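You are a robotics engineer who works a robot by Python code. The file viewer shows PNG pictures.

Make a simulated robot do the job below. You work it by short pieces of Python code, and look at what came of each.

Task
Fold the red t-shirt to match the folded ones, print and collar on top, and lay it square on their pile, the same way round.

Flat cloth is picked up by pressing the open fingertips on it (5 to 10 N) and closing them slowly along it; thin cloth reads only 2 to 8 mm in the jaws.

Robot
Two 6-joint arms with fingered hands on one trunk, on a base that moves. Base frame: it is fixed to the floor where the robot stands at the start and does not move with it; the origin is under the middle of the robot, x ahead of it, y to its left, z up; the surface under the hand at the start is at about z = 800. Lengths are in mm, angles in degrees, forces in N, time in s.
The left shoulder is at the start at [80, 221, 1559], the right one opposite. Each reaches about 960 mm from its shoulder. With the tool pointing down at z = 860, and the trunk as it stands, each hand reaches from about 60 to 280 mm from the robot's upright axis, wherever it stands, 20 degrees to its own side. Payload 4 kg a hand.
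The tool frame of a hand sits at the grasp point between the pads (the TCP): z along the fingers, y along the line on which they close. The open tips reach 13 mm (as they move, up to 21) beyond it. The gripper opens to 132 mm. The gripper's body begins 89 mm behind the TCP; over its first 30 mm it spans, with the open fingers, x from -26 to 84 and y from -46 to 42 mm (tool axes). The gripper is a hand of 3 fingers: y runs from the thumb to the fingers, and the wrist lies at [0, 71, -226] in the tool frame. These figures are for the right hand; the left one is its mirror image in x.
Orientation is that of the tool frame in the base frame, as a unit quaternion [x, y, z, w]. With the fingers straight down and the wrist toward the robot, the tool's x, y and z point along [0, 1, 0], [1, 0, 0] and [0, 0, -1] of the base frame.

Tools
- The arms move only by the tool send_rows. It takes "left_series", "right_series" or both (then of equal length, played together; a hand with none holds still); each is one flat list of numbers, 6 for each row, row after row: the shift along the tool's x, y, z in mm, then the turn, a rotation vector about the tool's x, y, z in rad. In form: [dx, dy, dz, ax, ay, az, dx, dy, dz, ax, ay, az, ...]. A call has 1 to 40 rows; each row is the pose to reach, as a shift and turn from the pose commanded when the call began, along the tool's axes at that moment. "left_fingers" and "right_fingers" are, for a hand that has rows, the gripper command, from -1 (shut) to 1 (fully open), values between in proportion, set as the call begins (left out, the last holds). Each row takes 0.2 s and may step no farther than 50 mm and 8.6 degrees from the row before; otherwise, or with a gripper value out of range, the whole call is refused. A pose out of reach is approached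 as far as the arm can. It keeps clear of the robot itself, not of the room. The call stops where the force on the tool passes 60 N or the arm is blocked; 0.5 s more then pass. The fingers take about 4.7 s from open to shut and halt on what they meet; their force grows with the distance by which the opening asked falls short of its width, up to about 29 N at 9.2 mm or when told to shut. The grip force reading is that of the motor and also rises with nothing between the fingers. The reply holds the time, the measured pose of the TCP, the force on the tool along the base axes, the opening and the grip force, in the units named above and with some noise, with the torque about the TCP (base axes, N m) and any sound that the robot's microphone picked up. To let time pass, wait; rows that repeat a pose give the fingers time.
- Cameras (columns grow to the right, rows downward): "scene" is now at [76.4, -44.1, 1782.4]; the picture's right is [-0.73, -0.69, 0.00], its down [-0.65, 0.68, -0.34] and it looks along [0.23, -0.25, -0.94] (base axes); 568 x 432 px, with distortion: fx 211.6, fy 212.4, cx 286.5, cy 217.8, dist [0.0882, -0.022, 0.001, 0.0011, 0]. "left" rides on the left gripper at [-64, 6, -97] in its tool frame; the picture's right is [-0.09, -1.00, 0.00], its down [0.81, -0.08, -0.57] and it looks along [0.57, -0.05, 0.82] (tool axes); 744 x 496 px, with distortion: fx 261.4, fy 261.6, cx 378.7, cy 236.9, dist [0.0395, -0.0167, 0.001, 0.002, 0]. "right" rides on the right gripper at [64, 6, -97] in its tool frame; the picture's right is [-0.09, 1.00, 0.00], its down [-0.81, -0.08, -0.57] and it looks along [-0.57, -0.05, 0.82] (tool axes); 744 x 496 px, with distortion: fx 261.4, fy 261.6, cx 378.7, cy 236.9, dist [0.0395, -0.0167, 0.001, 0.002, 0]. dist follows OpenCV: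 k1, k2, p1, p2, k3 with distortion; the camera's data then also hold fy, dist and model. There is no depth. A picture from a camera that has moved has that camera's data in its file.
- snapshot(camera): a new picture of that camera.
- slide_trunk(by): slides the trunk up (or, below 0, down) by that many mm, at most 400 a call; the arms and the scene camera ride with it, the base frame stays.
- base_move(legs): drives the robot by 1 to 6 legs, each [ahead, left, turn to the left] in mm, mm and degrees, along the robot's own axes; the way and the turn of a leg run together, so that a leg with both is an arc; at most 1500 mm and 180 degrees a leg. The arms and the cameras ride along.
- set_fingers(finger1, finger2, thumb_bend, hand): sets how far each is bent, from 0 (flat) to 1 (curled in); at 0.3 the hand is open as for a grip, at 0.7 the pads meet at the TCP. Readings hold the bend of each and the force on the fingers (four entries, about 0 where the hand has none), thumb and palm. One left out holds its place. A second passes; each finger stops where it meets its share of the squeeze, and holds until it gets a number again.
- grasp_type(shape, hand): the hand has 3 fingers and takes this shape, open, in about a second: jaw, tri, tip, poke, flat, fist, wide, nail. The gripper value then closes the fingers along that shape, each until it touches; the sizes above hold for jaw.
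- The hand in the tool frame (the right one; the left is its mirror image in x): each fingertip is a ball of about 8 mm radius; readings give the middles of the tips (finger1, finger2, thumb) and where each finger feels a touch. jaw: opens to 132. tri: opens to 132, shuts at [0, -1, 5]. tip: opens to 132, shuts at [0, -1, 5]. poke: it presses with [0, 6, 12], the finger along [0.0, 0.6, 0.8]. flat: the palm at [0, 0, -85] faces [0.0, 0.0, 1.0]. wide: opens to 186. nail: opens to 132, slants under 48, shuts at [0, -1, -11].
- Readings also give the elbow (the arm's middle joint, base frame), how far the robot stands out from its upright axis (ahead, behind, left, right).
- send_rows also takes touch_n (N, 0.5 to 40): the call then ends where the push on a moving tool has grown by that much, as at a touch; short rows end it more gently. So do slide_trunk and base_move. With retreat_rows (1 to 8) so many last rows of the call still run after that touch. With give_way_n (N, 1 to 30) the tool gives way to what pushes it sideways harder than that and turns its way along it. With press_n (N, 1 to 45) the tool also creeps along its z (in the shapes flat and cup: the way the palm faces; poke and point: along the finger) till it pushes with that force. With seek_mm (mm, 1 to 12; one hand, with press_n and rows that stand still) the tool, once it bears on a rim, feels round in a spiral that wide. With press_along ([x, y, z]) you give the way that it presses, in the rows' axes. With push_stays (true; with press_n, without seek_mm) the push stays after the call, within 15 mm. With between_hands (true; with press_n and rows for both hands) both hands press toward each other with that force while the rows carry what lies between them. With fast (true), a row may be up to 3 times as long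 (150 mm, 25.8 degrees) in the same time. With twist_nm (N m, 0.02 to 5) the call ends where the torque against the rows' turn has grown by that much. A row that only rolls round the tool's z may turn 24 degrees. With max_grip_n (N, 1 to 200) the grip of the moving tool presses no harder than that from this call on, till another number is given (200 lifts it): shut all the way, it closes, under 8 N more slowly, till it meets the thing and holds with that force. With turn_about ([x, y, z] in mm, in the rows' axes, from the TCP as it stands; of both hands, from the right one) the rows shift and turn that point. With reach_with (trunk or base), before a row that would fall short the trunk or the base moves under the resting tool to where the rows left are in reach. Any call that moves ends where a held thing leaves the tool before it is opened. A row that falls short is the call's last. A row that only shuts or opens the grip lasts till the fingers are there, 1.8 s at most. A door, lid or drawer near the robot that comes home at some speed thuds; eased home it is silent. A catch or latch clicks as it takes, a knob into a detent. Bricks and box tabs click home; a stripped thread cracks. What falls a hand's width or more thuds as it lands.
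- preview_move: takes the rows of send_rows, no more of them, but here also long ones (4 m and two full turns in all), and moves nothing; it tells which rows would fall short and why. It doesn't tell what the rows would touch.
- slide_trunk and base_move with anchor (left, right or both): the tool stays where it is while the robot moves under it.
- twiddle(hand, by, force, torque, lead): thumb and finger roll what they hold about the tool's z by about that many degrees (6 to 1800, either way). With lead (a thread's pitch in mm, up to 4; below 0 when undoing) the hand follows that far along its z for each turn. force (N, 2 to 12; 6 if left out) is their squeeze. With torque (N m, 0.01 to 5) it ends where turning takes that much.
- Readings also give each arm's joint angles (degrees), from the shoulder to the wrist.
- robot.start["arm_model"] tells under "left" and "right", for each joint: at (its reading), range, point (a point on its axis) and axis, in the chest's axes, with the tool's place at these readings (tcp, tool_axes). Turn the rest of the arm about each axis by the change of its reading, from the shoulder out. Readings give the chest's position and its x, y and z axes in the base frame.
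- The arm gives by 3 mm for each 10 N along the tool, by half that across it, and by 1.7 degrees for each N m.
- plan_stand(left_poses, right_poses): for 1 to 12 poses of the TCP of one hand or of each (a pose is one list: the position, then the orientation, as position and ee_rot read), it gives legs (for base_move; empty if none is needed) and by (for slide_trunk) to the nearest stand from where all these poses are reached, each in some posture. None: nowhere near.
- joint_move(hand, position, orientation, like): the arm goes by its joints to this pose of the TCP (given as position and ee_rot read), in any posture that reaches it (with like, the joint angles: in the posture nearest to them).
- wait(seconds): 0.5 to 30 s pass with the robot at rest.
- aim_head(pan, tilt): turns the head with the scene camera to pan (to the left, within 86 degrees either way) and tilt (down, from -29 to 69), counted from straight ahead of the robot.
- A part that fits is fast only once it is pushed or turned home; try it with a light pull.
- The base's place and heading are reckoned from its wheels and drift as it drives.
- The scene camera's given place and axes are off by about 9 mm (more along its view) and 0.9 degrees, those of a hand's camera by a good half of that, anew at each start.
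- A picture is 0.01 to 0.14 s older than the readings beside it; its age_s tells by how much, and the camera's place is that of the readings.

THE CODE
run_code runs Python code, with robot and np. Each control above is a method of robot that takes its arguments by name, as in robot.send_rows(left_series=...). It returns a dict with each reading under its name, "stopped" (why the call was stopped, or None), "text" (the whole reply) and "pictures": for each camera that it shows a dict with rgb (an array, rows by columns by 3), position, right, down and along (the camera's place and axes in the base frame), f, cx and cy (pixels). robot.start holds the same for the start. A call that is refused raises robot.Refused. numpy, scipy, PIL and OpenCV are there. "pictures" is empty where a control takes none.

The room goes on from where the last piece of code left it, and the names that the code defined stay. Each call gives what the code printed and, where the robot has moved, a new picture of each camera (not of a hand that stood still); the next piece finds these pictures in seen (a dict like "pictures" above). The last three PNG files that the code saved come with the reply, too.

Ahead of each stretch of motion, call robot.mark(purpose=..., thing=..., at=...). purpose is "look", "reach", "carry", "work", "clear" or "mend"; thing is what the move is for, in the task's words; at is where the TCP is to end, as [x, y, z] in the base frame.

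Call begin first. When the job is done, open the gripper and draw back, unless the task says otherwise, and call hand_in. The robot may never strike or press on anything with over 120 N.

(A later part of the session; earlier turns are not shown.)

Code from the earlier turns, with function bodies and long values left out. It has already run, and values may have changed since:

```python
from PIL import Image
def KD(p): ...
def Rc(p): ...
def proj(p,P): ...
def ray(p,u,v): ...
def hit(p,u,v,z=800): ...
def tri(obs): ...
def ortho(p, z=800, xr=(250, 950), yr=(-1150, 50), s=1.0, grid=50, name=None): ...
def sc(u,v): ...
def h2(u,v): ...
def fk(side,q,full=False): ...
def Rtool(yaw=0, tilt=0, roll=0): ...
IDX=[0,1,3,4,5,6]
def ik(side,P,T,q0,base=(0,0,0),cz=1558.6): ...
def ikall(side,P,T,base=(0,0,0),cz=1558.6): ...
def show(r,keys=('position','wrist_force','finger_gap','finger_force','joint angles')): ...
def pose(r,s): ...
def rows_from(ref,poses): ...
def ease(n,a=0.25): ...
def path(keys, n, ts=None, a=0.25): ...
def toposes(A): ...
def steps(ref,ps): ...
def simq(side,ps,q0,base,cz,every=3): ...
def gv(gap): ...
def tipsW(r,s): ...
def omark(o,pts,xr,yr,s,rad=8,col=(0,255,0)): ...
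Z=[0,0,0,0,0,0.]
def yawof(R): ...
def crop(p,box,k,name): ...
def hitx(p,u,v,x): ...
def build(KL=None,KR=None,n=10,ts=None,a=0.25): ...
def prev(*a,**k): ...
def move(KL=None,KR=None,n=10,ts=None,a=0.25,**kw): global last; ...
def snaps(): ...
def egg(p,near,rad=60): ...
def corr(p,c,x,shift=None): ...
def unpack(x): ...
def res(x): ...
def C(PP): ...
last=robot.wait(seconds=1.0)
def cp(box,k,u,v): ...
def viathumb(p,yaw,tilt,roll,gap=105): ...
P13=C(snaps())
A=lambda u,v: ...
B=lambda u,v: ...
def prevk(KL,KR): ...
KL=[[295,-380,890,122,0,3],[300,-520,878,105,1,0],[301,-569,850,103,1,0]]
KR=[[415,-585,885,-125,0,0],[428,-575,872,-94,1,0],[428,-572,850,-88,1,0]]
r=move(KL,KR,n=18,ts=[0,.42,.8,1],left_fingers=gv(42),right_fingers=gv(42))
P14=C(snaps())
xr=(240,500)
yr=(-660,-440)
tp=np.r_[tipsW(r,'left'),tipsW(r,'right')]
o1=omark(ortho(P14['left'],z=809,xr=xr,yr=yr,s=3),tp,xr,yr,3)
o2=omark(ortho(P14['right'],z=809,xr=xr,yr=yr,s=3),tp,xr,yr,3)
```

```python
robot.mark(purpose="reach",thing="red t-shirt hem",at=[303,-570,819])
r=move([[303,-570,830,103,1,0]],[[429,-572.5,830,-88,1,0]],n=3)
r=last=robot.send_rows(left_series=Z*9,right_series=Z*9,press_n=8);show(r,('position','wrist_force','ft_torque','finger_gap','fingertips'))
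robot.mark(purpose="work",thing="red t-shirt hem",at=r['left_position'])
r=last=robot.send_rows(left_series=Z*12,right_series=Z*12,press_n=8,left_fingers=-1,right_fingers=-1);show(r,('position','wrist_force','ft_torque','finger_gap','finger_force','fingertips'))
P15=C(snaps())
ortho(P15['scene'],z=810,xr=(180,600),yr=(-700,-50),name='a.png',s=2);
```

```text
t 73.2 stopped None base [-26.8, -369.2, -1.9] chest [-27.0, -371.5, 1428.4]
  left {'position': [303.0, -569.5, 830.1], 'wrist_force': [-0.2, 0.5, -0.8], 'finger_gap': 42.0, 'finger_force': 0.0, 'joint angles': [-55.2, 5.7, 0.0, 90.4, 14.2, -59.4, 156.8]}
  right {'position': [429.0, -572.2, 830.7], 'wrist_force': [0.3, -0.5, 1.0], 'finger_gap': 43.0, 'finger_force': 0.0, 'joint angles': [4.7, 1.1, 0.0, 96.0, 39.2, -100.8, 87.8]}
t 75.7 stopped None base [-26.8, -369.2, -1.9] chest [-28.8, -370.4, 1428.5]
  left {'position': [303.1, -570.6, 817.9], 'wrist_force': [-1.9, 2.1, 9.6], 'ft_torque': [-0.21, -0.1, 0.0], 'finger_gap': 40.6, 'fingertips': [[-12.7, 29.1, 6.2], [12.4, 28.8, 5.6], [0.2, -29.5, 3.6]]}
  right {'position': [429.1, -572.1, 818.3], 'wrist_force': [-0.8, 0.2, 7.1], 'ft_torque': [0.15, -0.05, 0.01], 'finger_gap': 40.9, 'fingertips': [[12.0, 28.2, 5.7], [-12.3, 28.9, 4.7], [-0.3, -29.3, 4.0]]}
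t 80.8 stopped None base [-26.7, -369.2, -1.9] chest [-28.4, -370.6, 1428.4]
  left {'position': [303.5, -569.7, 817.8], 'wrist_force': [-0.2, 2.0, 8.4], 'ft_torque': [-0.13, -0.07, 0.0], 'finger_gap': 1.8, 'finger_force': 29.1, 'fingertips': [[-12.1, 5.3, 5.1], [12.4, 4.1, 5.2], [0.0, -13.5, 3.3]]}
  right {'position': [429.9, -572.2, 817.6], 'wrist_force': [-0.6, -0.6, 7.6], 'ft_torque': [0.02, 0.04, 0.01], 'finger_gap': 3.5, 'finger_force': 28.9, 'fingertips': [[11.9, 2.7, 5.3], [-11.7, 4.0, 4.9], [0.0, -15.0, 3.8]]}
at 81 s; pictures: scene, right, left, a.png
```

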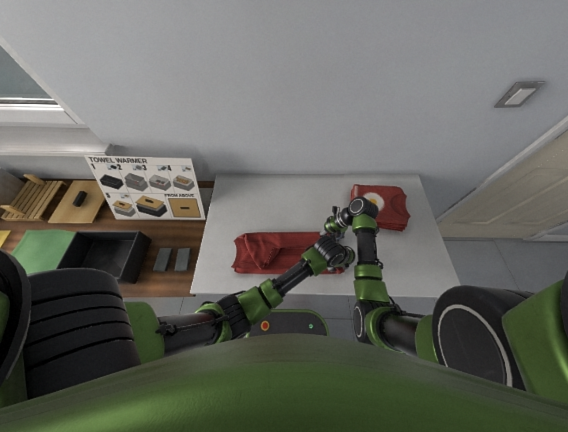

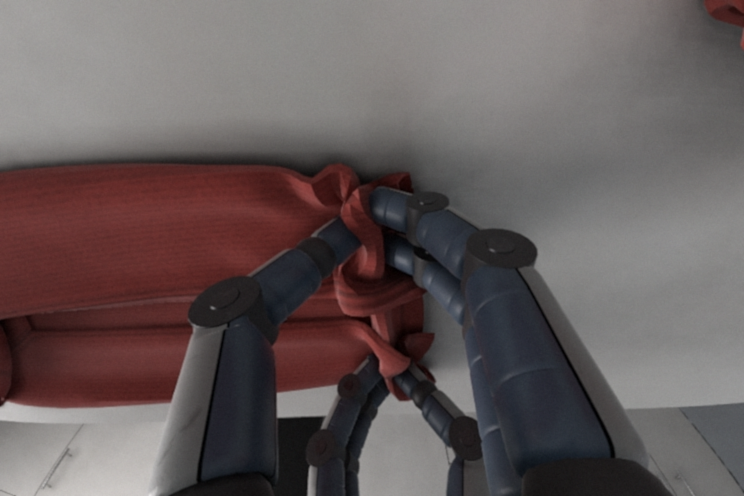

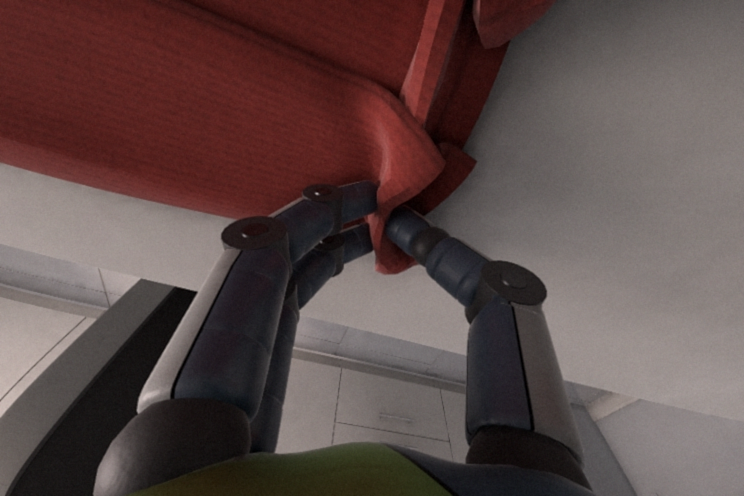

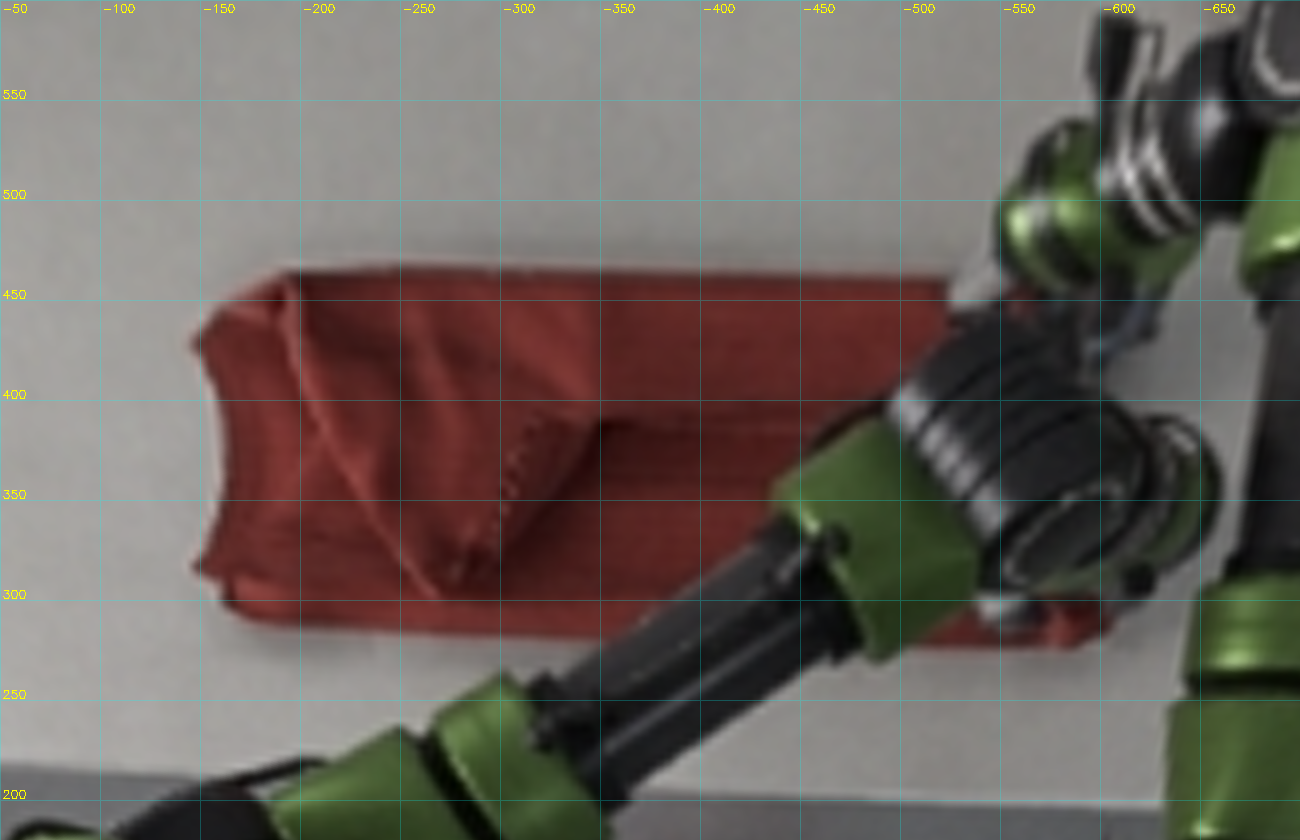

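```python
YZ=[(-560,850,0),(-520,902,0),(-455,957,-2),(-385,980,-6),(-315,952,-12),(-255,897,-17),(-218,851,-20)]
KL=[[303.5+13.5*(y+570)/352,y,z,103-8*(y+570)/352,t,0] for y,z,t in YZ]
KR=[[430+14*(y+570)/352,y-3,z,-88-4*(y+570)/352,-t,0] for y,z,t in YZ]
prev(KL,KR,n=28,a=0.2)
```

```text
every row is in reach
left fingertips at the last pose, as now bent (base frame): [[330.0, -214.0, 841.0], [306.0, -217.0, 841.0], [319.0, -231.0, 849.0]]
right fingertips at the last pose, as now bent (base frame): [[454.0, -225.0, 843.0], [430.0, -226.0, 844.0], [443.0, -208.0, 839.0]]
at 81 s; pictures: scene
```

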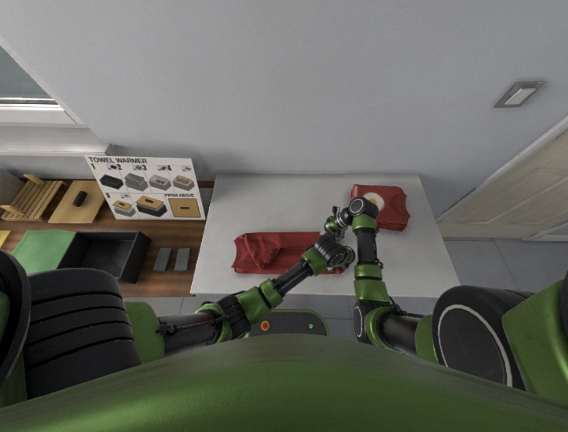

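```python
robot.mark(purpose="work",thing="red t-shirt hem",at=[317,-218,851])
r=move(KL[:3],KR[:3],n=12,a=0.25)
P16=C(snaps())
```

```text
t 84.0 stopped None base [-26.8, -369.2, -1.9] chest [-27.0, -370.7, 1428.4]
  left {'position': [308.6, -454.5, 953.4], 'wrist_force': [0.2, 0.4, -1.3], 'finger_gap': 1.8, 'finger_force': 28.9, 'joint angles': [-41.7, -4.8, 0.0, 122.5, 23.6, -82.8, 148.3]}
  right {'position': [433.2, -457.7, 953.6], 'wrist_force': [-0.1, -0.7, -0.6], 'finger_gap': 3.1, 'finger_force': 29.4, 'joint angles': [-12.5, 5.6, 0.0, 111.7, 39.0, -105.6, 114.7]}
at 84 s; pictures: scene, right, left
```

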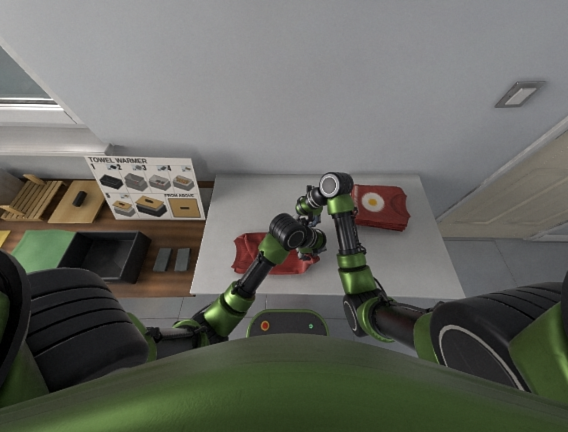

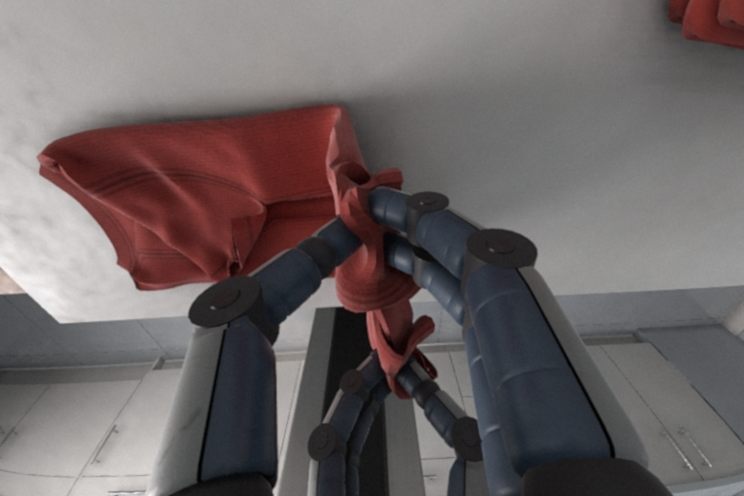

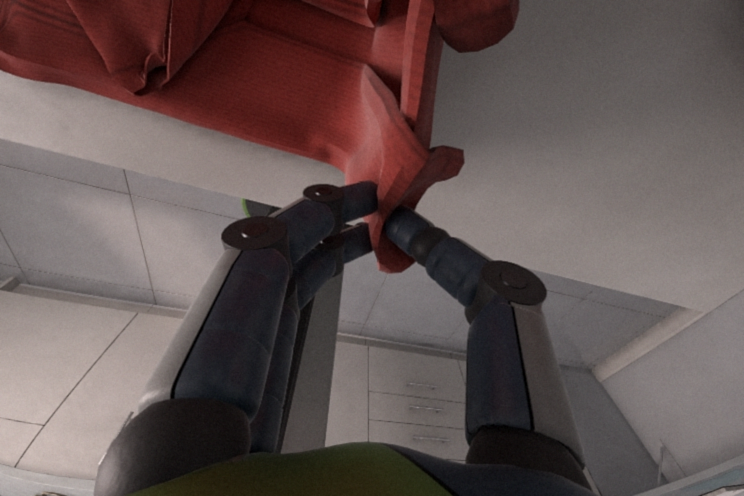

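```python
r=move(KL[3:],KR[3:],n=18,a=0.22)
P17=C(snaps())
ortho(P17['scene'],z=812,xr=(180,600),yr=(-600,-50),name='a.png',s=2);
```

```text
t 88.7 stopped None base [-26.8, -369.2, -1.9] chest [-27.0, -368.8, 1428.4]
  left {'position': [317.3, -218.0, 851.0], 'wrist_force': [-0.8, 0.9, -0.6], 'finger_gap': 2.1, 'finger_force': 28.9, 'joint angles': [19.1, -18.9, 0.0, 111.5, 60.0, -102.1, 86.2]}
  right {'position': [444.6, -220.8, 850.4], 'wrist_force': [-0.2, -0.4, 0.4], 'finger_gap': 3.5, 'finger_force': 28.9, 'joint angles': [-45.7, 28.3, 0.0, 63.2, 13.9, -77.5, 134.3]}
at 89 s; pictures: scene, right, left, a.png
```

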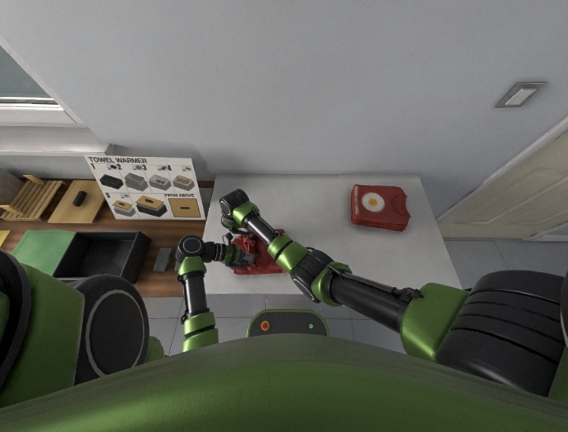

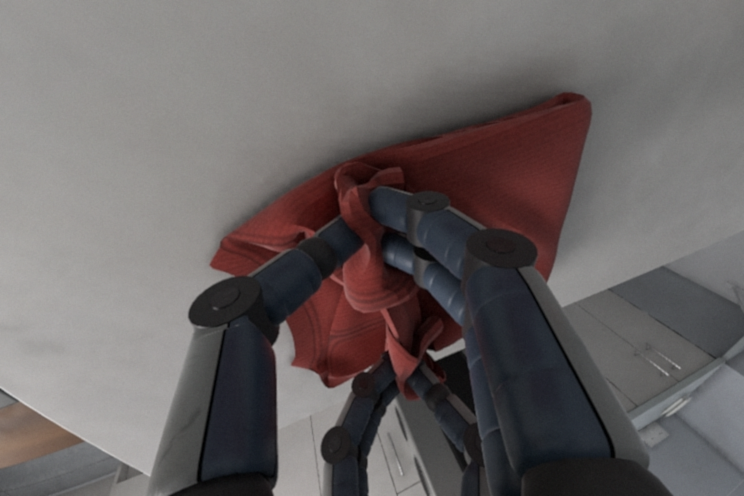

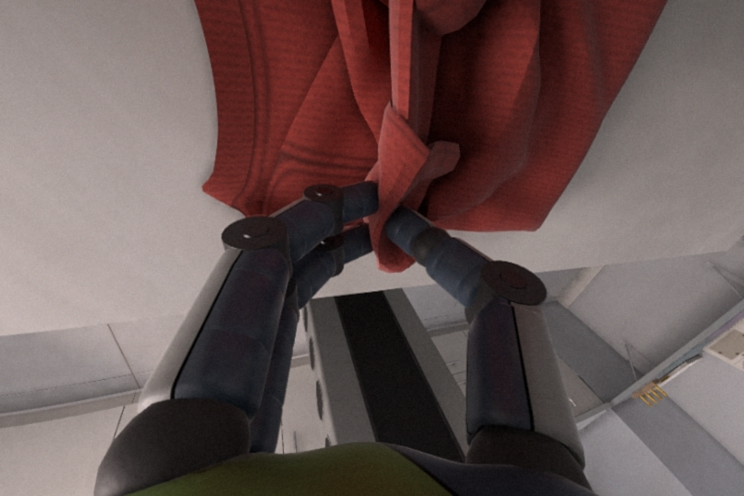

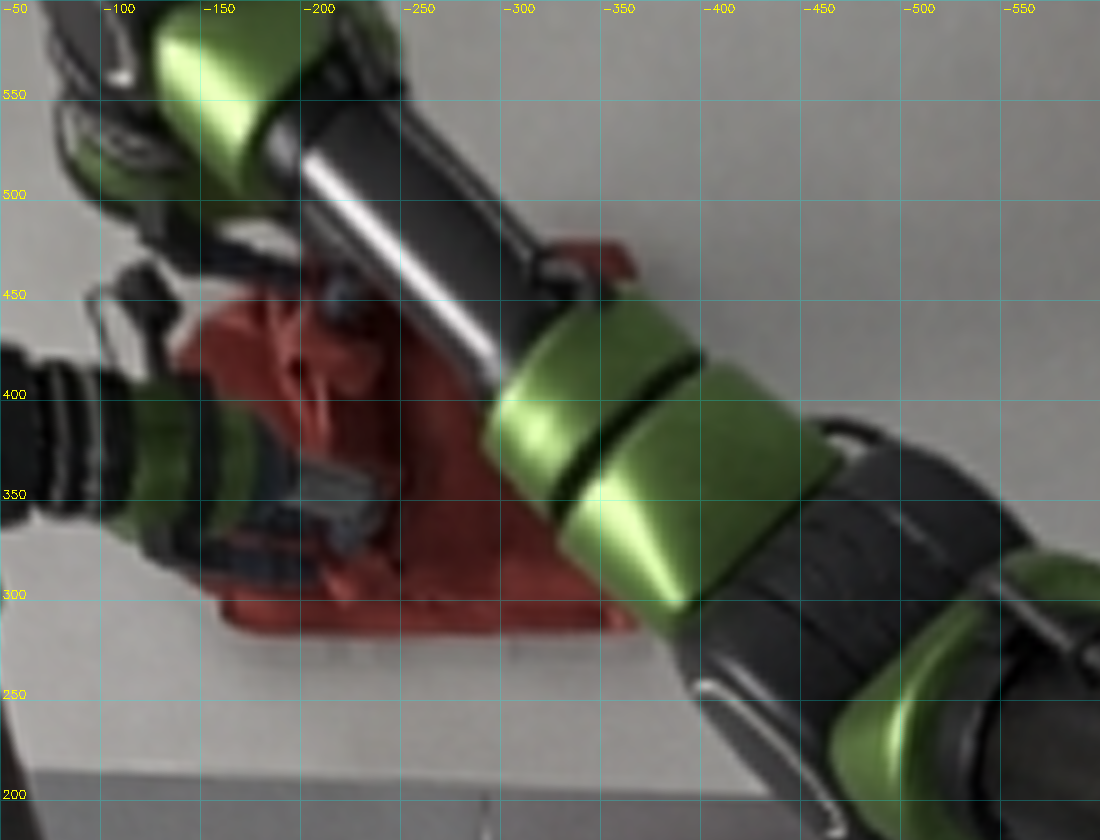

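```python
xr=(240,520);yr=(-430,-100)
o1=ortho(P17['left'],z=812,xr=xr,yr=yr,s=2.2);o2=ortho(P17['right'],z=812,xr=xr,yr=yr,s=2.2)
Image.fromarray(np.hstack([o1,o2])).save('a.png')
print(tri([(P17['left'],202,188),(P17['right'],328,387)]))
print(hit(P17['right'],588,98,815),hit(P17['right'],209,265,805),hit(P17['right'],292,364,805),hit(P17['left'],537,231,815),hit(P17['left'],202,188,806))
crop(P17['right'],(190,70,610,400),3,'b.png')
```

```text
(array([ 331.67613842, -161.35547623,  843.59372172]), [array([31.7, -1.2]), array([-13.7,   9. ])])
[ 470.73115109 -372.59072825  815.        ] [ 428.21397949 -135.02907962  805.        ] [ 318.01243049 -145.66671738  805.        ] [ 280.7848326  -393.44734733  815.        ] [ 313.28557851 -143.58558023  806.        ]
at 89 s; pictures: a.png, b.png
```

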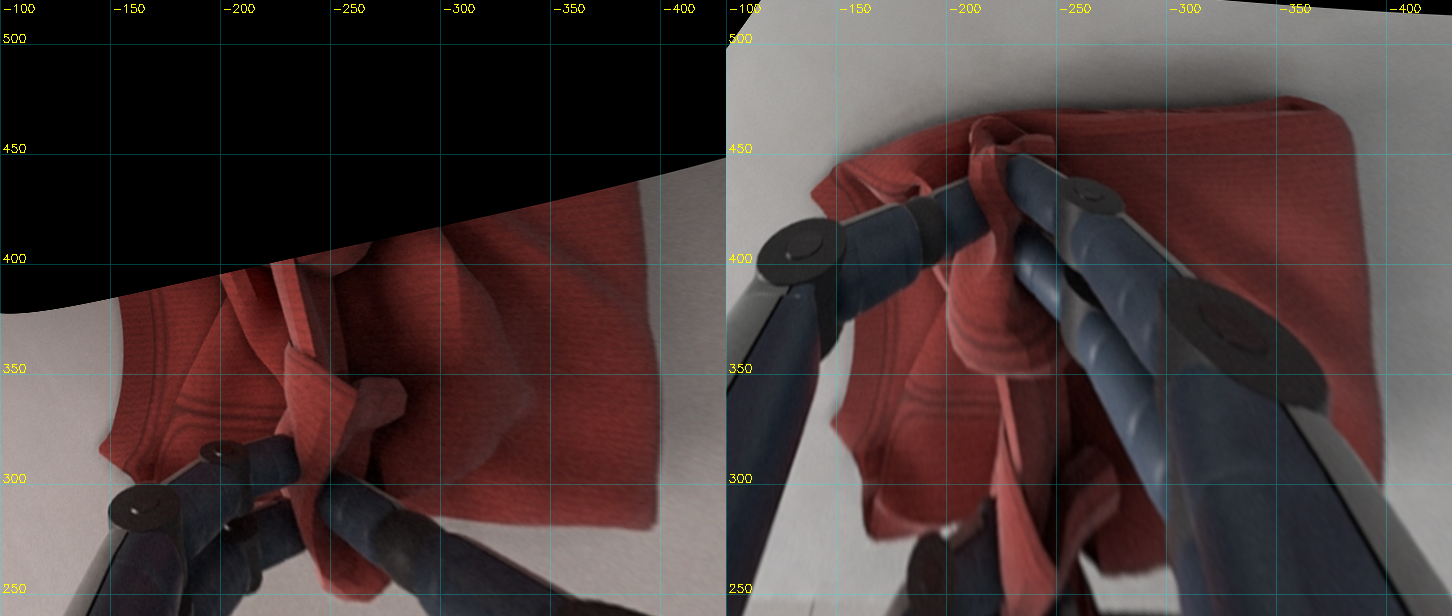

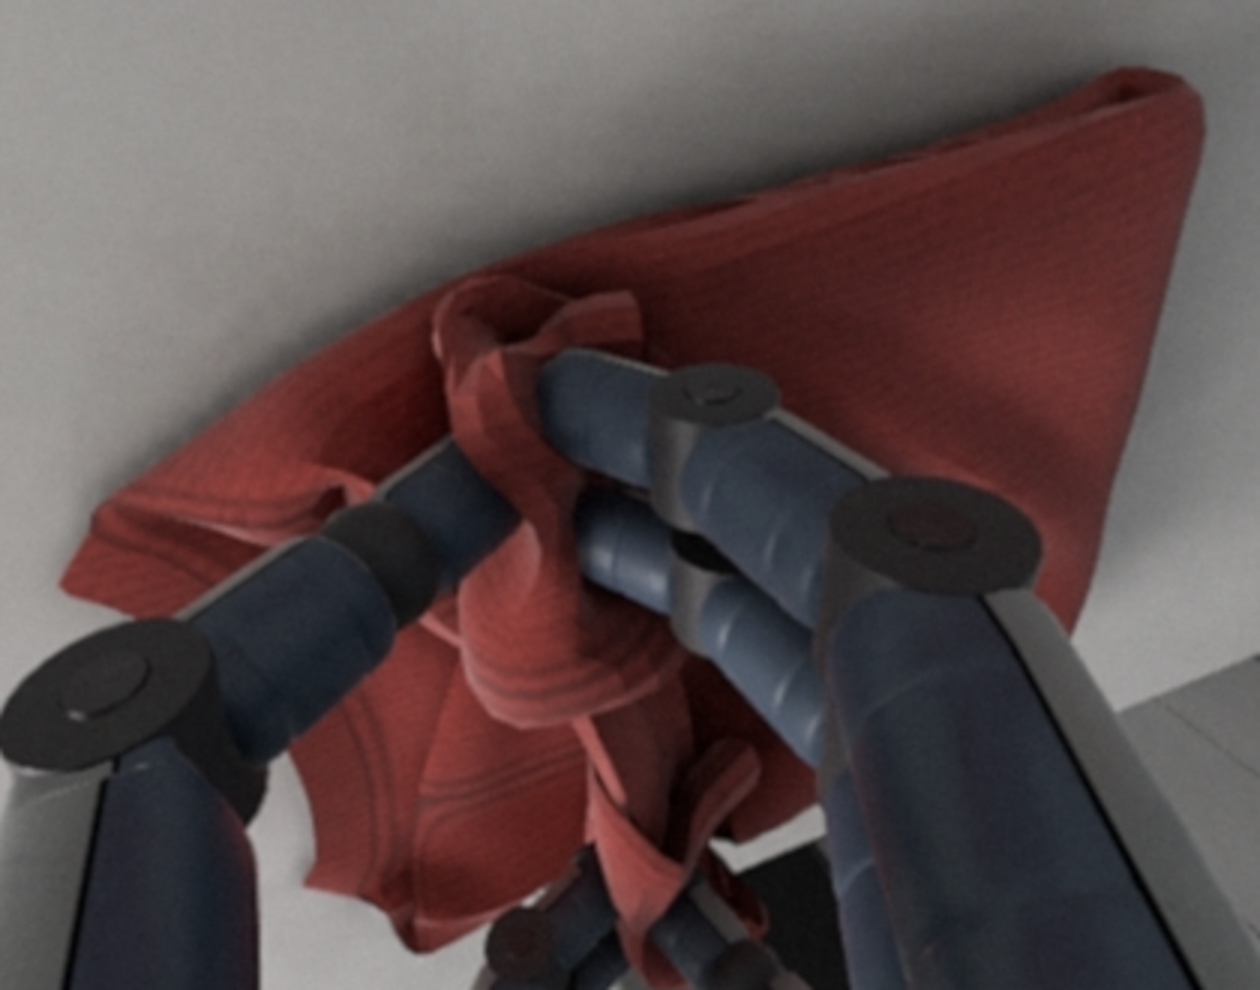

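```python
KL=[[317,-201,845,95,-14,0],[316,-165,843,95,-7,0],[315,-148,852,96,-3,0],[314,-160,900,98,0,0]]
KR=[[444,-203,845,-92,14,0],[443,-166,843,-92,7,0],[442,-149,852,-92,3,0],[441,-162,900,-92,0,0]]
ts=[0,.38,.62,.76,1]
prev(KL,KR,n=18,ts=ts,a=0.12)
```

```text
every row is in reach
left fingertips at the last pose, as now bent (base frame): [[325.0, -155.0, 895.0], [302.0, -158.0, 895.0], [316.0, -174.0, 897.0]]
right fingertips at the last pose, as now bent (base frame): [[453.0, -166.0, 894.0], [429.0, -167.0, 895.0], [441.0, -147.0, 897.0]]
at 89 s; pictures: scene
```

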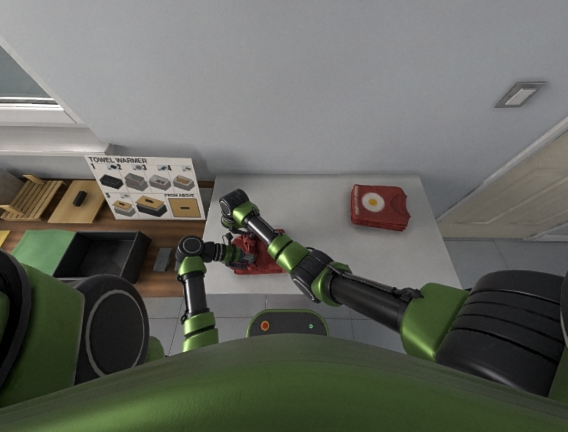

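```python
robot.mark(purpose="clear",thing="red t-shirt hem",at=[314,-160,900])
r=move(KL,KR,n=18,ts=ts,a=0.12,left_fingers=gv(44),right_fingers=gv(44))
P18=C(snaps())
xr=(240,520);yr=(-430,-100)
o1=ortho(P18['scene'],z=818,xr=xr,yr=yr,s=2.2);o2=ortho(P18['right'],z=818,xr=xr,yr=yr,s=2.2)
Image.fromarray(np.hstack([o1,o2])).save('a.png')
```

```text
t 92.9 stopped None base [-26.8, -369.2, -1.9] chest [-27.1, -369.0, 1428.4]
  left {'position': [313.9, -160.5, 899.4], 'wrist_force': [-0.4, 0.5, -0.9], 'finger_gap': 45.1, 'finger_force': 0.0, 'joint angles': [15.7, -19.0, 0.0, 126.1, 41.8, -106.6, 96.7]}
  right {'position': [440.7, -162.4, 899.6], 'wrist_force': [0.2, 0.1, -0.8], 'finger_gap': 44.4, 'finger_force': 0.0, 'joint angles': [-44.3, 24.2, 0.0, 76.1, 28.8, -72.0, 132.3]}
at 93 s; pictures: scene, right, left, a.png
```

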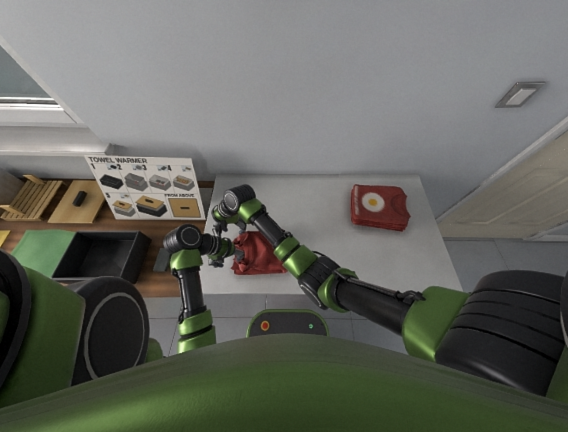

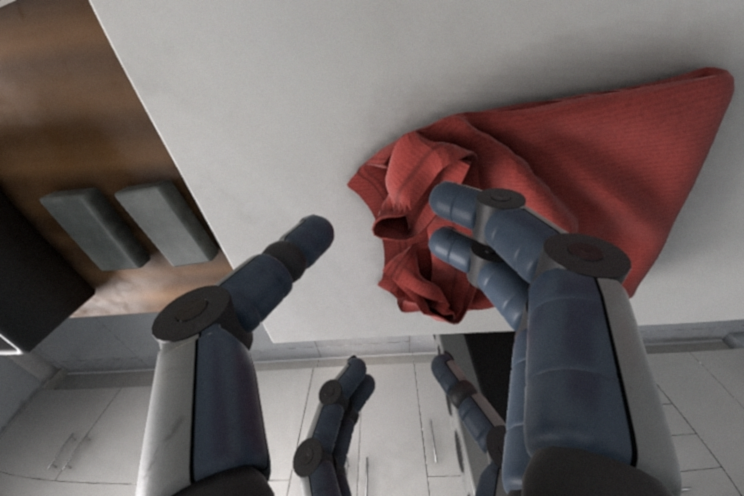

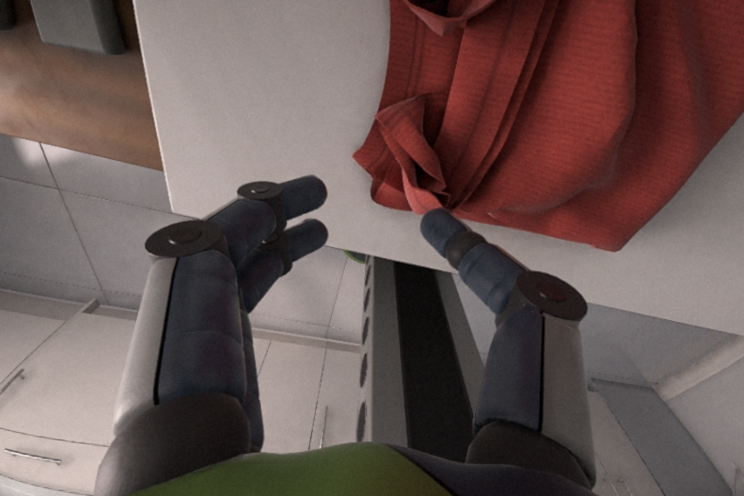

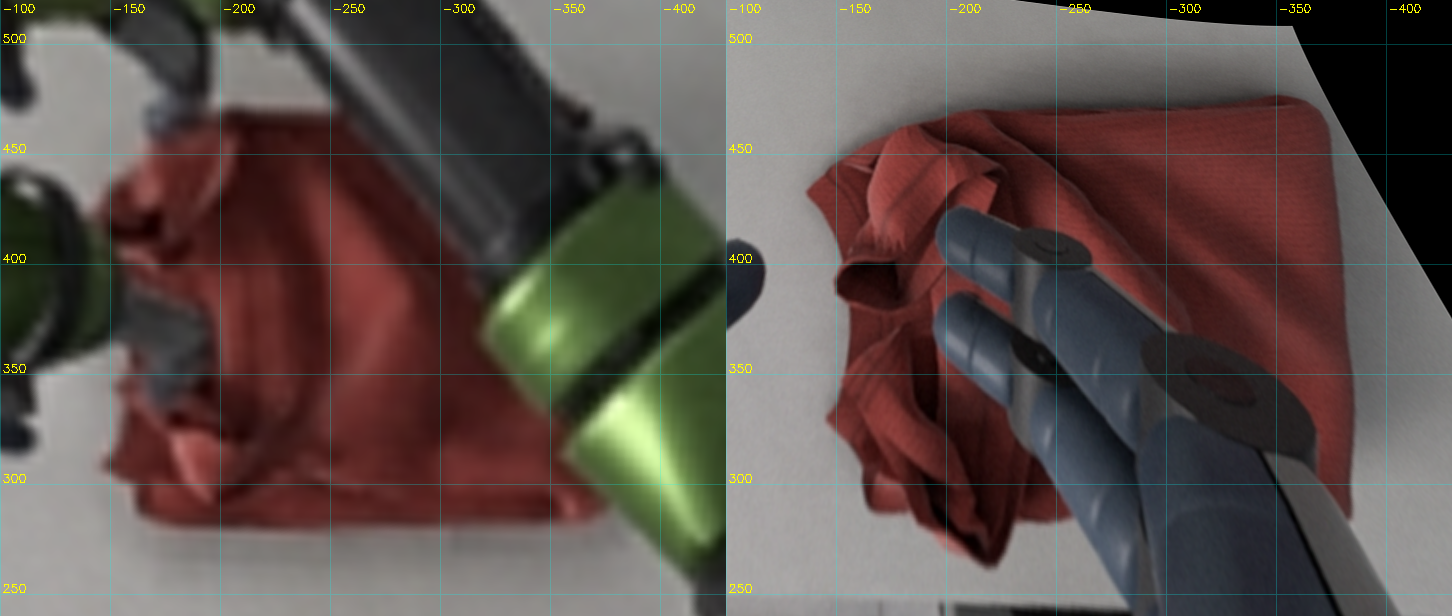

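```python
crop(P18['left'],(330,0,744,280),3,'a.png');crop(P18['right'],(330,90,600,340),4,'b.png')
```

```text
at 93 s; pictures: a.png, b.png
```

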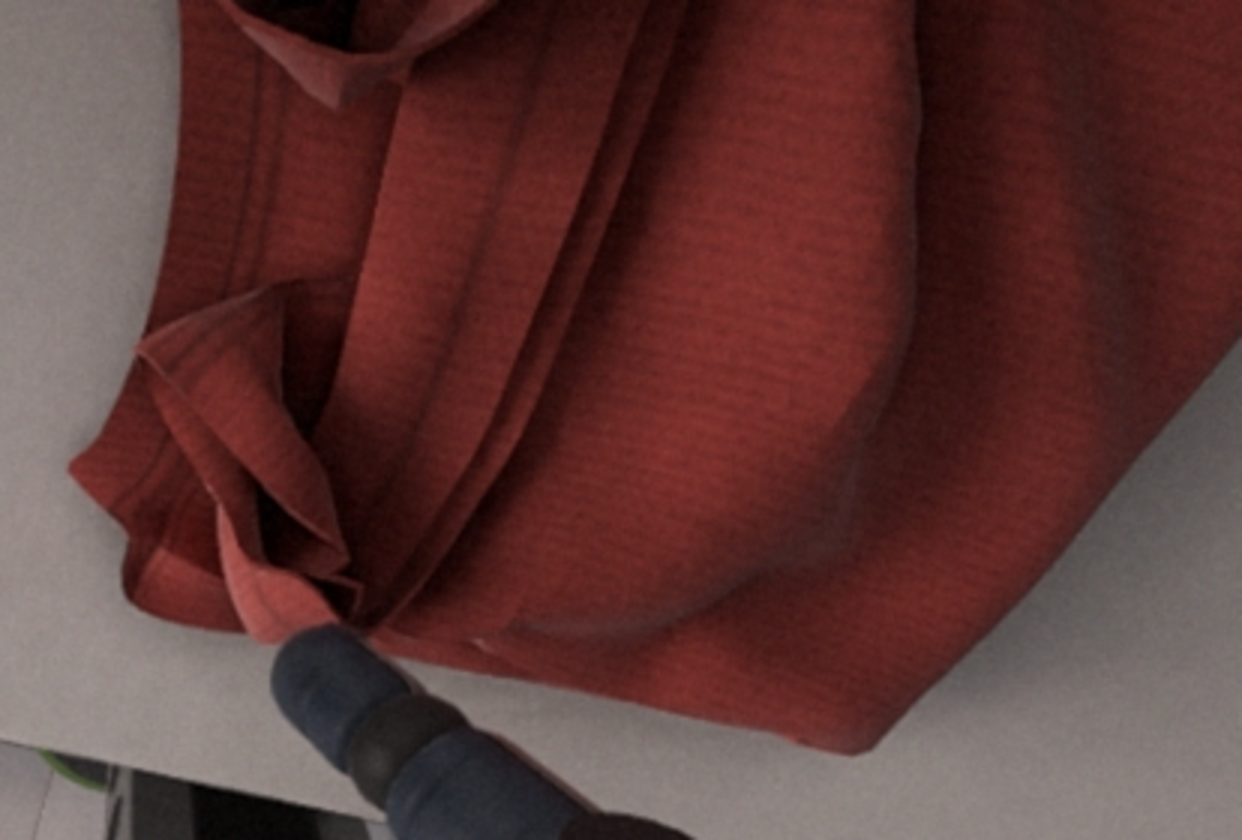

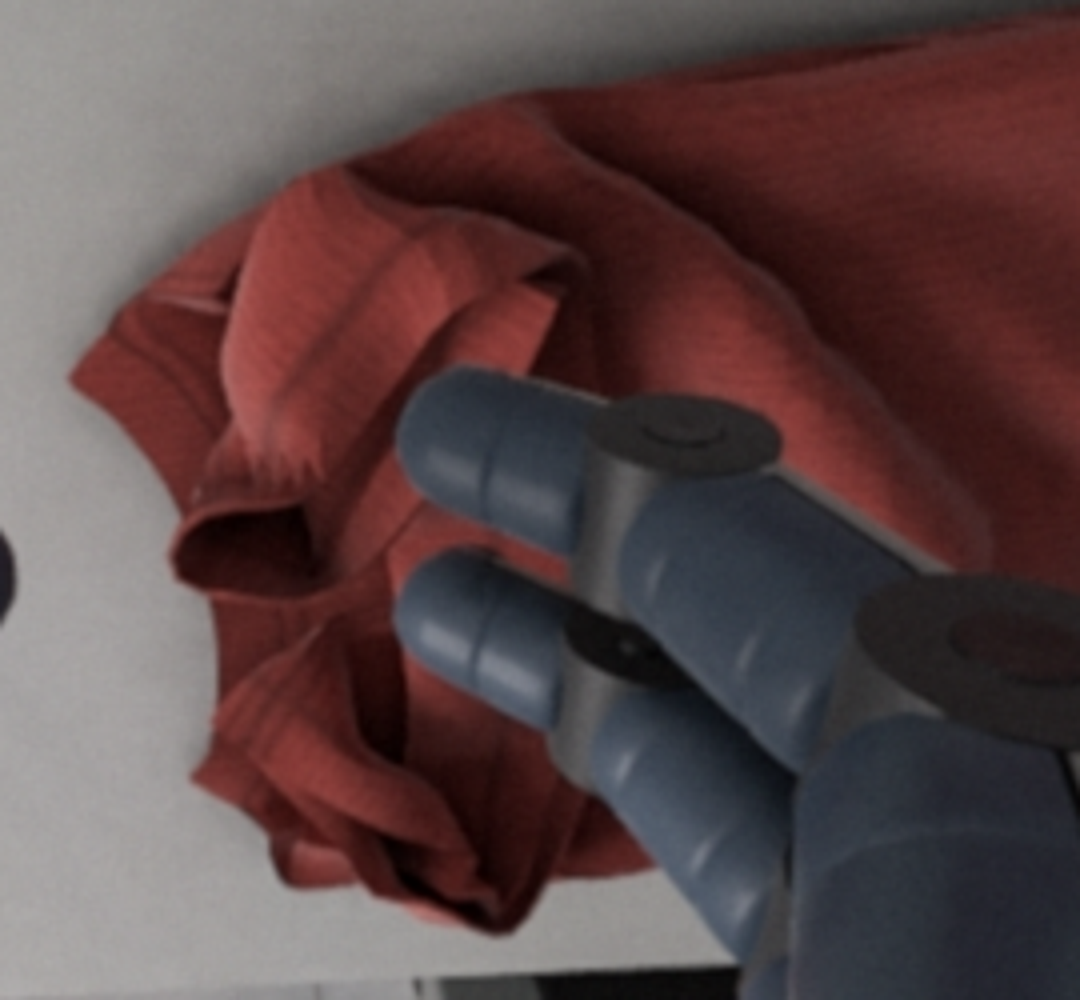

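```python
ql=last['left_joint angles'];qr=last['right_joint angles']
WL=[[305,-372,822,95,11],[330,-450,1110,93,0],[487,-925,1105,82,0],[505,-800,965,82,-20],[521,-692,884,82,-42],[528,-640,915,82,-30]]
WR=[[447,-360,822,-86,-9],[472,-445,1110,-88,0],[628,-945,1105,-98,0],[646,-820,965,-98,20],[662,-712,884,-98,42],[669,-660,915,-98,30]]
for base,cz in(((-30,-570,-1.9),1428),((-5,-590,-1.9),1428),((-5,-640,-1.9),1428),((-30,-600,-1.9),1500)):
    print(base,cz)
    for s,W,q in(('left',WL,ql),('right',WR,qr)):
        o=[]
        for k in W:
            q,e=ik(s,k[:3],Rtool(*k[3:]),q,base,cz);o.append(f"{np.round(q[IDX]).astype(int).tolist()}{'!%d'%e if e>2 else ''}")
        print('  ',s,*o)
```

```text
(-30, -570, -1.9) 1428
   left [4, -21, 116, 29, -93, 95] [-6, -5, 147, 46, -115, 134]!52 [-47, 56, 54, 29, -82, 134] [-31, 29, 73, 54, -75, 114] [-14, 22, 59, 83, -81, 82] [-11, 20, 74, 70, -87, 96]
   right [-41, 24, 61, 45, -61, 111] [-35, 32, 100, 35, -106, 139] [19, 46, 70, 45, -115, 100]!27 [0, 38, 65, 20, -101, 101] [-18, 57, 12, -2, -69, 114]!10 [-18, 54, 25, 9, -76, 112]
(-5, -590, -1.9) 1428
   left [9, -25, 119, 29, -94, 90] [-3, -8, 147, 48, -115, 131]!64 [-48, 50, 66, 29, -87, 138] [-31, 23, 82, 54, -77, 116] [-12, 16, 67, 83, -83, 85] [-10, 15, 81, 70, -89, 97]
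   right [-44, 23, 63, 44, -59, 114] [-38, 31, 102, 33, -105, 142] [18, 41, 80, 47, -115, 104]!39 [-2, 33, 73, 20, -103, 104] [-20, 52, 23, -2, -75, 117] [-21, 47, 40, 9, -83, 116]
(-5, -640, -1.9) 1428
   left [21, -23, 118, 28, -101, 79] [6, -12, 147, 49, -115, 122]!85 [-44, 44, 78, 30, -94, 138] [-26, 19, 88, 55, -82, 115] [-6, 15, 69, 82, -89, 84] [-4, 14, 83, 70, -95, 95]
   right [-48, 30, 51, 45, -53, 113] [-43, 35, 95, 31, -101, 143] [13, 38, 85, 47, -115, 109]!30 [-7, 34, 73, 20, -101, 108] [-24, 57, 12, -2, -69, 121]!9 [-25, 54, 25, 9, -75, 119]
(-30, -600, -1.9) 1500
   left [11, -20, 103, 29, -86, 84] [1, -10, 141, 45, -115, 121]!23 [-45, 48, 57, 31, -79, 130] [-29, 26, 66, 57, -72, 103] [-10, 28, 36, 85, -83, 65] [-8, 20, 61, 70, -85, 83]
   right [-43, 38, 24, 59, -44, 89] [-38, 29, 92, 33, -95, 134] [17, 40, 71, 43, -113, 97] [-3, 38, 54, 20, -89, 100] [-20, 52, 12, -1, -61, 115]!44 [-21, 56, 12, 11, -61, 111]!27
at 93 s; pictures: none, as the robot has not moved
```

```python
def shifted(W,d): return [[k[0]-d[0],k[1]-d[1],k[2]-d[2],*k[3:]] for k in W]
WL=[[305,-372,880,97,6],[305,-372,822,97,11],[325,-400,930,100,0],[385,-480,1040,104,-5],[440,-580,1108,104,-8],[475,-760,1112,96,-6],[487,-925,1108,88,-5],[505,-800,965,84,-20],[521,-692,884,84,-35],[528,-640,915,84,-30]]
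WR=[[447,-360,880,-88,-5],[447,-360,822,-86,-9],[467,-390,930,-90,-5],[527,-475,1040,-96,-5],[582,-585,1108,-102,-8],[616,-775,1112,-108,-10],[628,-945,1108,-110,-10],[646,-820,965,-104,12],[662,-712,884,-100,32],[669,-660,915,-100,25]]
for d in((25,-200,0),(25,-200,25)):
    base=(-27+d[0],-369+d[1],-1.9);print(base,d)
    for s,W,q in(('left',WL,ql),('right',WR,qr)):
        o=[]
        for k in W:
            q,e=ik(s,k[:3],Rtool(*k[3:]),q,base,1428+d[2]);o.append(f"{np.round(q[[1,3,5,6]]).astype(int).tolist()}{'!%d'%e if e>2 else ''}")
        print('  ',s,*o)
    prevk(shifted(WL,d),shifted(WR,d))
```

```text
(-2, -569, -1.9) (25, -200, 0)
   left [-26, 128, -101, 97] [-26, 119, -90, 96] [-22, 133, -103, 107] [-5, 138, -107, 135] [12, 131, -106, 150] [29, 104, -96, 150] [48, 68, -81, 143] [24, 80, -74, 118] [16, 72, -77, 91] [14, 82, -85, 99]
   right [20, 77, -69, 126] [20, 67, -61, 114] [20, 86, -77, 130] [25, 98, -93, 135] [30, 102, -102, 136] [32, 98, -109, 127] [40, 83, -115, 113] [32, 75, -101, 106] [41, 45, -83, 112] [42, 49, -85, 115]
left hand would fall short: row 7, 8 (row 7: the arm would meet the other arm; short by 54.0 mm and 3.0 degrees; the last pose is in reach with the trunk moved by -300.0 mm; with reach_with the robot looks for a place from which the rows are in reach)
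right hand would fall short: row 8 (row 8: the arm would meet the other arm; short by 164.0 mm and 19.0 degrees; another posture of the arm reaches the last pose; with reach_with the robot looks for a place from which the rows are in reach)
(-2, -569, -1.9) (25, -200, 25)
   left [-26, 124, -97, 95] [-26, 115, -87, 94] [-23, 130, -100, 104] [-8, 136, -103, 132] [9, 129, -103, 147] [27, 103, -93, 148] [47, 66, -78, 141] [24, 77, -71, 115] [16, 67, -76, 87] [14, 78, -83, 95]
   right [20, 73, -66, 123] [21, 61, -58, 110] [19, 83, -74, 127] [23, 96, -90, 133] [28, 101, -100, 134] [30, 97, -107, 124] [38, 82, -113, 110] [31, 72, -98, 105] [43, 37, -77, 112] [43, 44, -81, 114]
left hand would fall short: row 7 (row 7: the arm would meet the other arm; short by 53.0 mm and 3.0 degrees; the last pose is in reach with the trunk moved by -350.0 mm; with reach_with the robot looks for a place from which the rows are in reach)
right hand would fall short: row 8 (row 8: the arm would meet the other arm; short by 161.0 mm and 19.0 degrees; another posture of the arm reaches the last pose; with reach_with the robot looks for a place from which the rows are in reach)
at 94 s; pictures: scene
```

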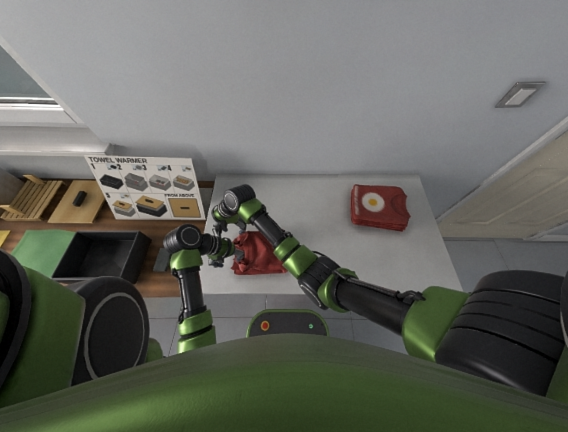

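```python
WL=[[445,-700,1108,104,-8],[475,-830,1112,96,-14],[487,-935,1108,88,-18],[495,-880,1040,86,-20],[505,-800,965,84,-24],[521,-692,884,84,-35],[528,-640,915,84,-30]]
WR=[[587,-705,1108,-102,-8],[616,-845,1112,-106,-14],[628,-955,1108,-108,-18],[636,-900,1040,-105,-8],[646,-820,965,-102,5],[662,-712,884,-100,26],[669,-660,915,-100,20]]
for d in((35,-300,0),(35,-330,0)):
    base=(-27+d[0],-369+d[1],-1.9);print(base,d)
    for s,W,q in(('left',WL,ql),('right',WR,qr)):
        o=[]
        for k in W:
            q,e=ik(s,k[:3],Rtool(*k[3:]),q,base,1428+d[2]);o.append(f"{np.round(q[[1,3,5,6]]).astype(int).tolist()}{'!%d'%e if e>2 else ''}")
        print('  ',s,*o)
    prevk(shifted(WL,d),shifted(WR,d))
print('grasp from here')
prevk([[308,-330,890,97,6],[305,-372,822,97,11],[325,-380,930,100,0],[375,-390,1040,104,-5],[410,-400,1108,104,-8]],[[445,-320,890,-88,-5],[447,-360,822,-86,-9],[467,-372,930,-90,-5],[517,-390,1040,-96,-5],[552,-405,1108,-102,-8]])
```

```text
(8, -669, -1.9) (35, -300, 0)
   left [13, 130, -105, 151] [22, 113, -93, 148] [31, 95, -83, 141] [22, 96, -81, 131] [14, 94, -82, 114] [10, 80, -89, 90] [10, 87, -96, 96]
   right [29, 104, -104, 135] [29, 101, -107, 128] [33, 92, -110, 120] [30, 89, -106, 114] [29, 79, -97, 113] [43, 42, -78, 119] [46, 43, -79, 121]
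every row is in reach
(8, -699, -1.9) (35, -330, 0)
   left [11, 132, -107, 149] [20, 116, -95, 147] [29, 100, -86, 141] [20, 100, -84, 130] [12, 96, -85, 113] [10, 80, -93, 89] [10, 87, -100, 95]
   right [29, 102, -102, 137] [29, 101, -105, 130] [32, 94, -108, 122] [29, 90, -104, 117] [30, 79, -96, 115] [47, 35, -75, 120] [50, 36, -75, 122]
every row is in reach
grasp from here
every row is in reach
at 94 s; pictures: scene
```

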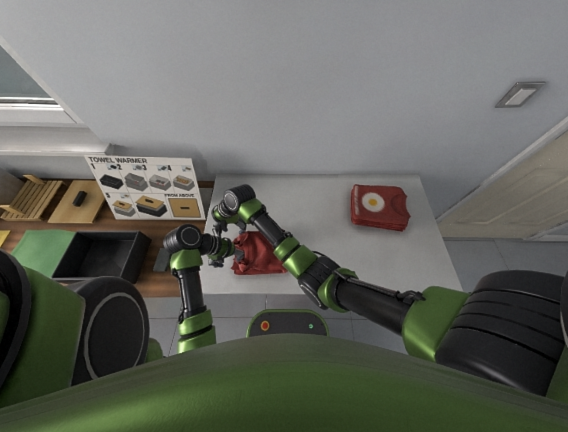

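```python
KL=[[310,-300,898,97,5,0],[307,-372,862,96,10,0]];KR=[[444,-292,898,-89,-4,0],[447,-361,862,-86,-9,0]]
robot.mark(purpose="reach",thing="folded red t-shirt",at=[307,-372,862])
r=move(KL,KR,n=12,left_fingers=gv(36),right_fingers=gv(36))
P19=C(snaps())
xr=(240,520);yr=(-450,-120);tp=np.r_[tipsW(r,'left'),tipsW(r,'right')];print(np.round(tp))
o1=omark(ortho(P19['left'],z=812,xr=xr,yr=yr,s=2.2),tp,xr,yr,2.2);o2=omark(ortho(P19['right'],z=812,xr=xr,yr=yr,s=2.2),tp,xr,yr,2.2)
Image.fromarray(np.hstack([o1,o2])).save('a.png')
```

```text
t 97.3 stopped None base [-26.8, -369.2, -1.9] chest [-27.1, -370.3, 1428.4]
  left {'position': [307.5, -372.5, 863.0], 'wrist_force': [-0.2, 0.5, -0.2], 'finger_gap': 35.3, 'finger_force': 0.1, 'joint angles': [-35.9, -10.7, 0.0, 114.5, 21.4, -82.3, 135.0]}
  right {'position': [446.5, -361.2, 862.6], 'wrist_force': [-0.1, -0.2, 0.7], 'finger_gap': 36.8, 'finger_force': 0.0, 'joint angles': [-19.2, 7.1, 0.0, 91.6, 47.4, -85.6, 105.5]}
[[ 316. -344.  861.]
 [ 293. -348.  862.]
 [ 310. -398.  855.]
 [ 461. -385.  853.]
 [ 436. -386.  853.]
 [ 444. -334.  863.]]
at 97 s; pictures: scene, right, left, a.png
```

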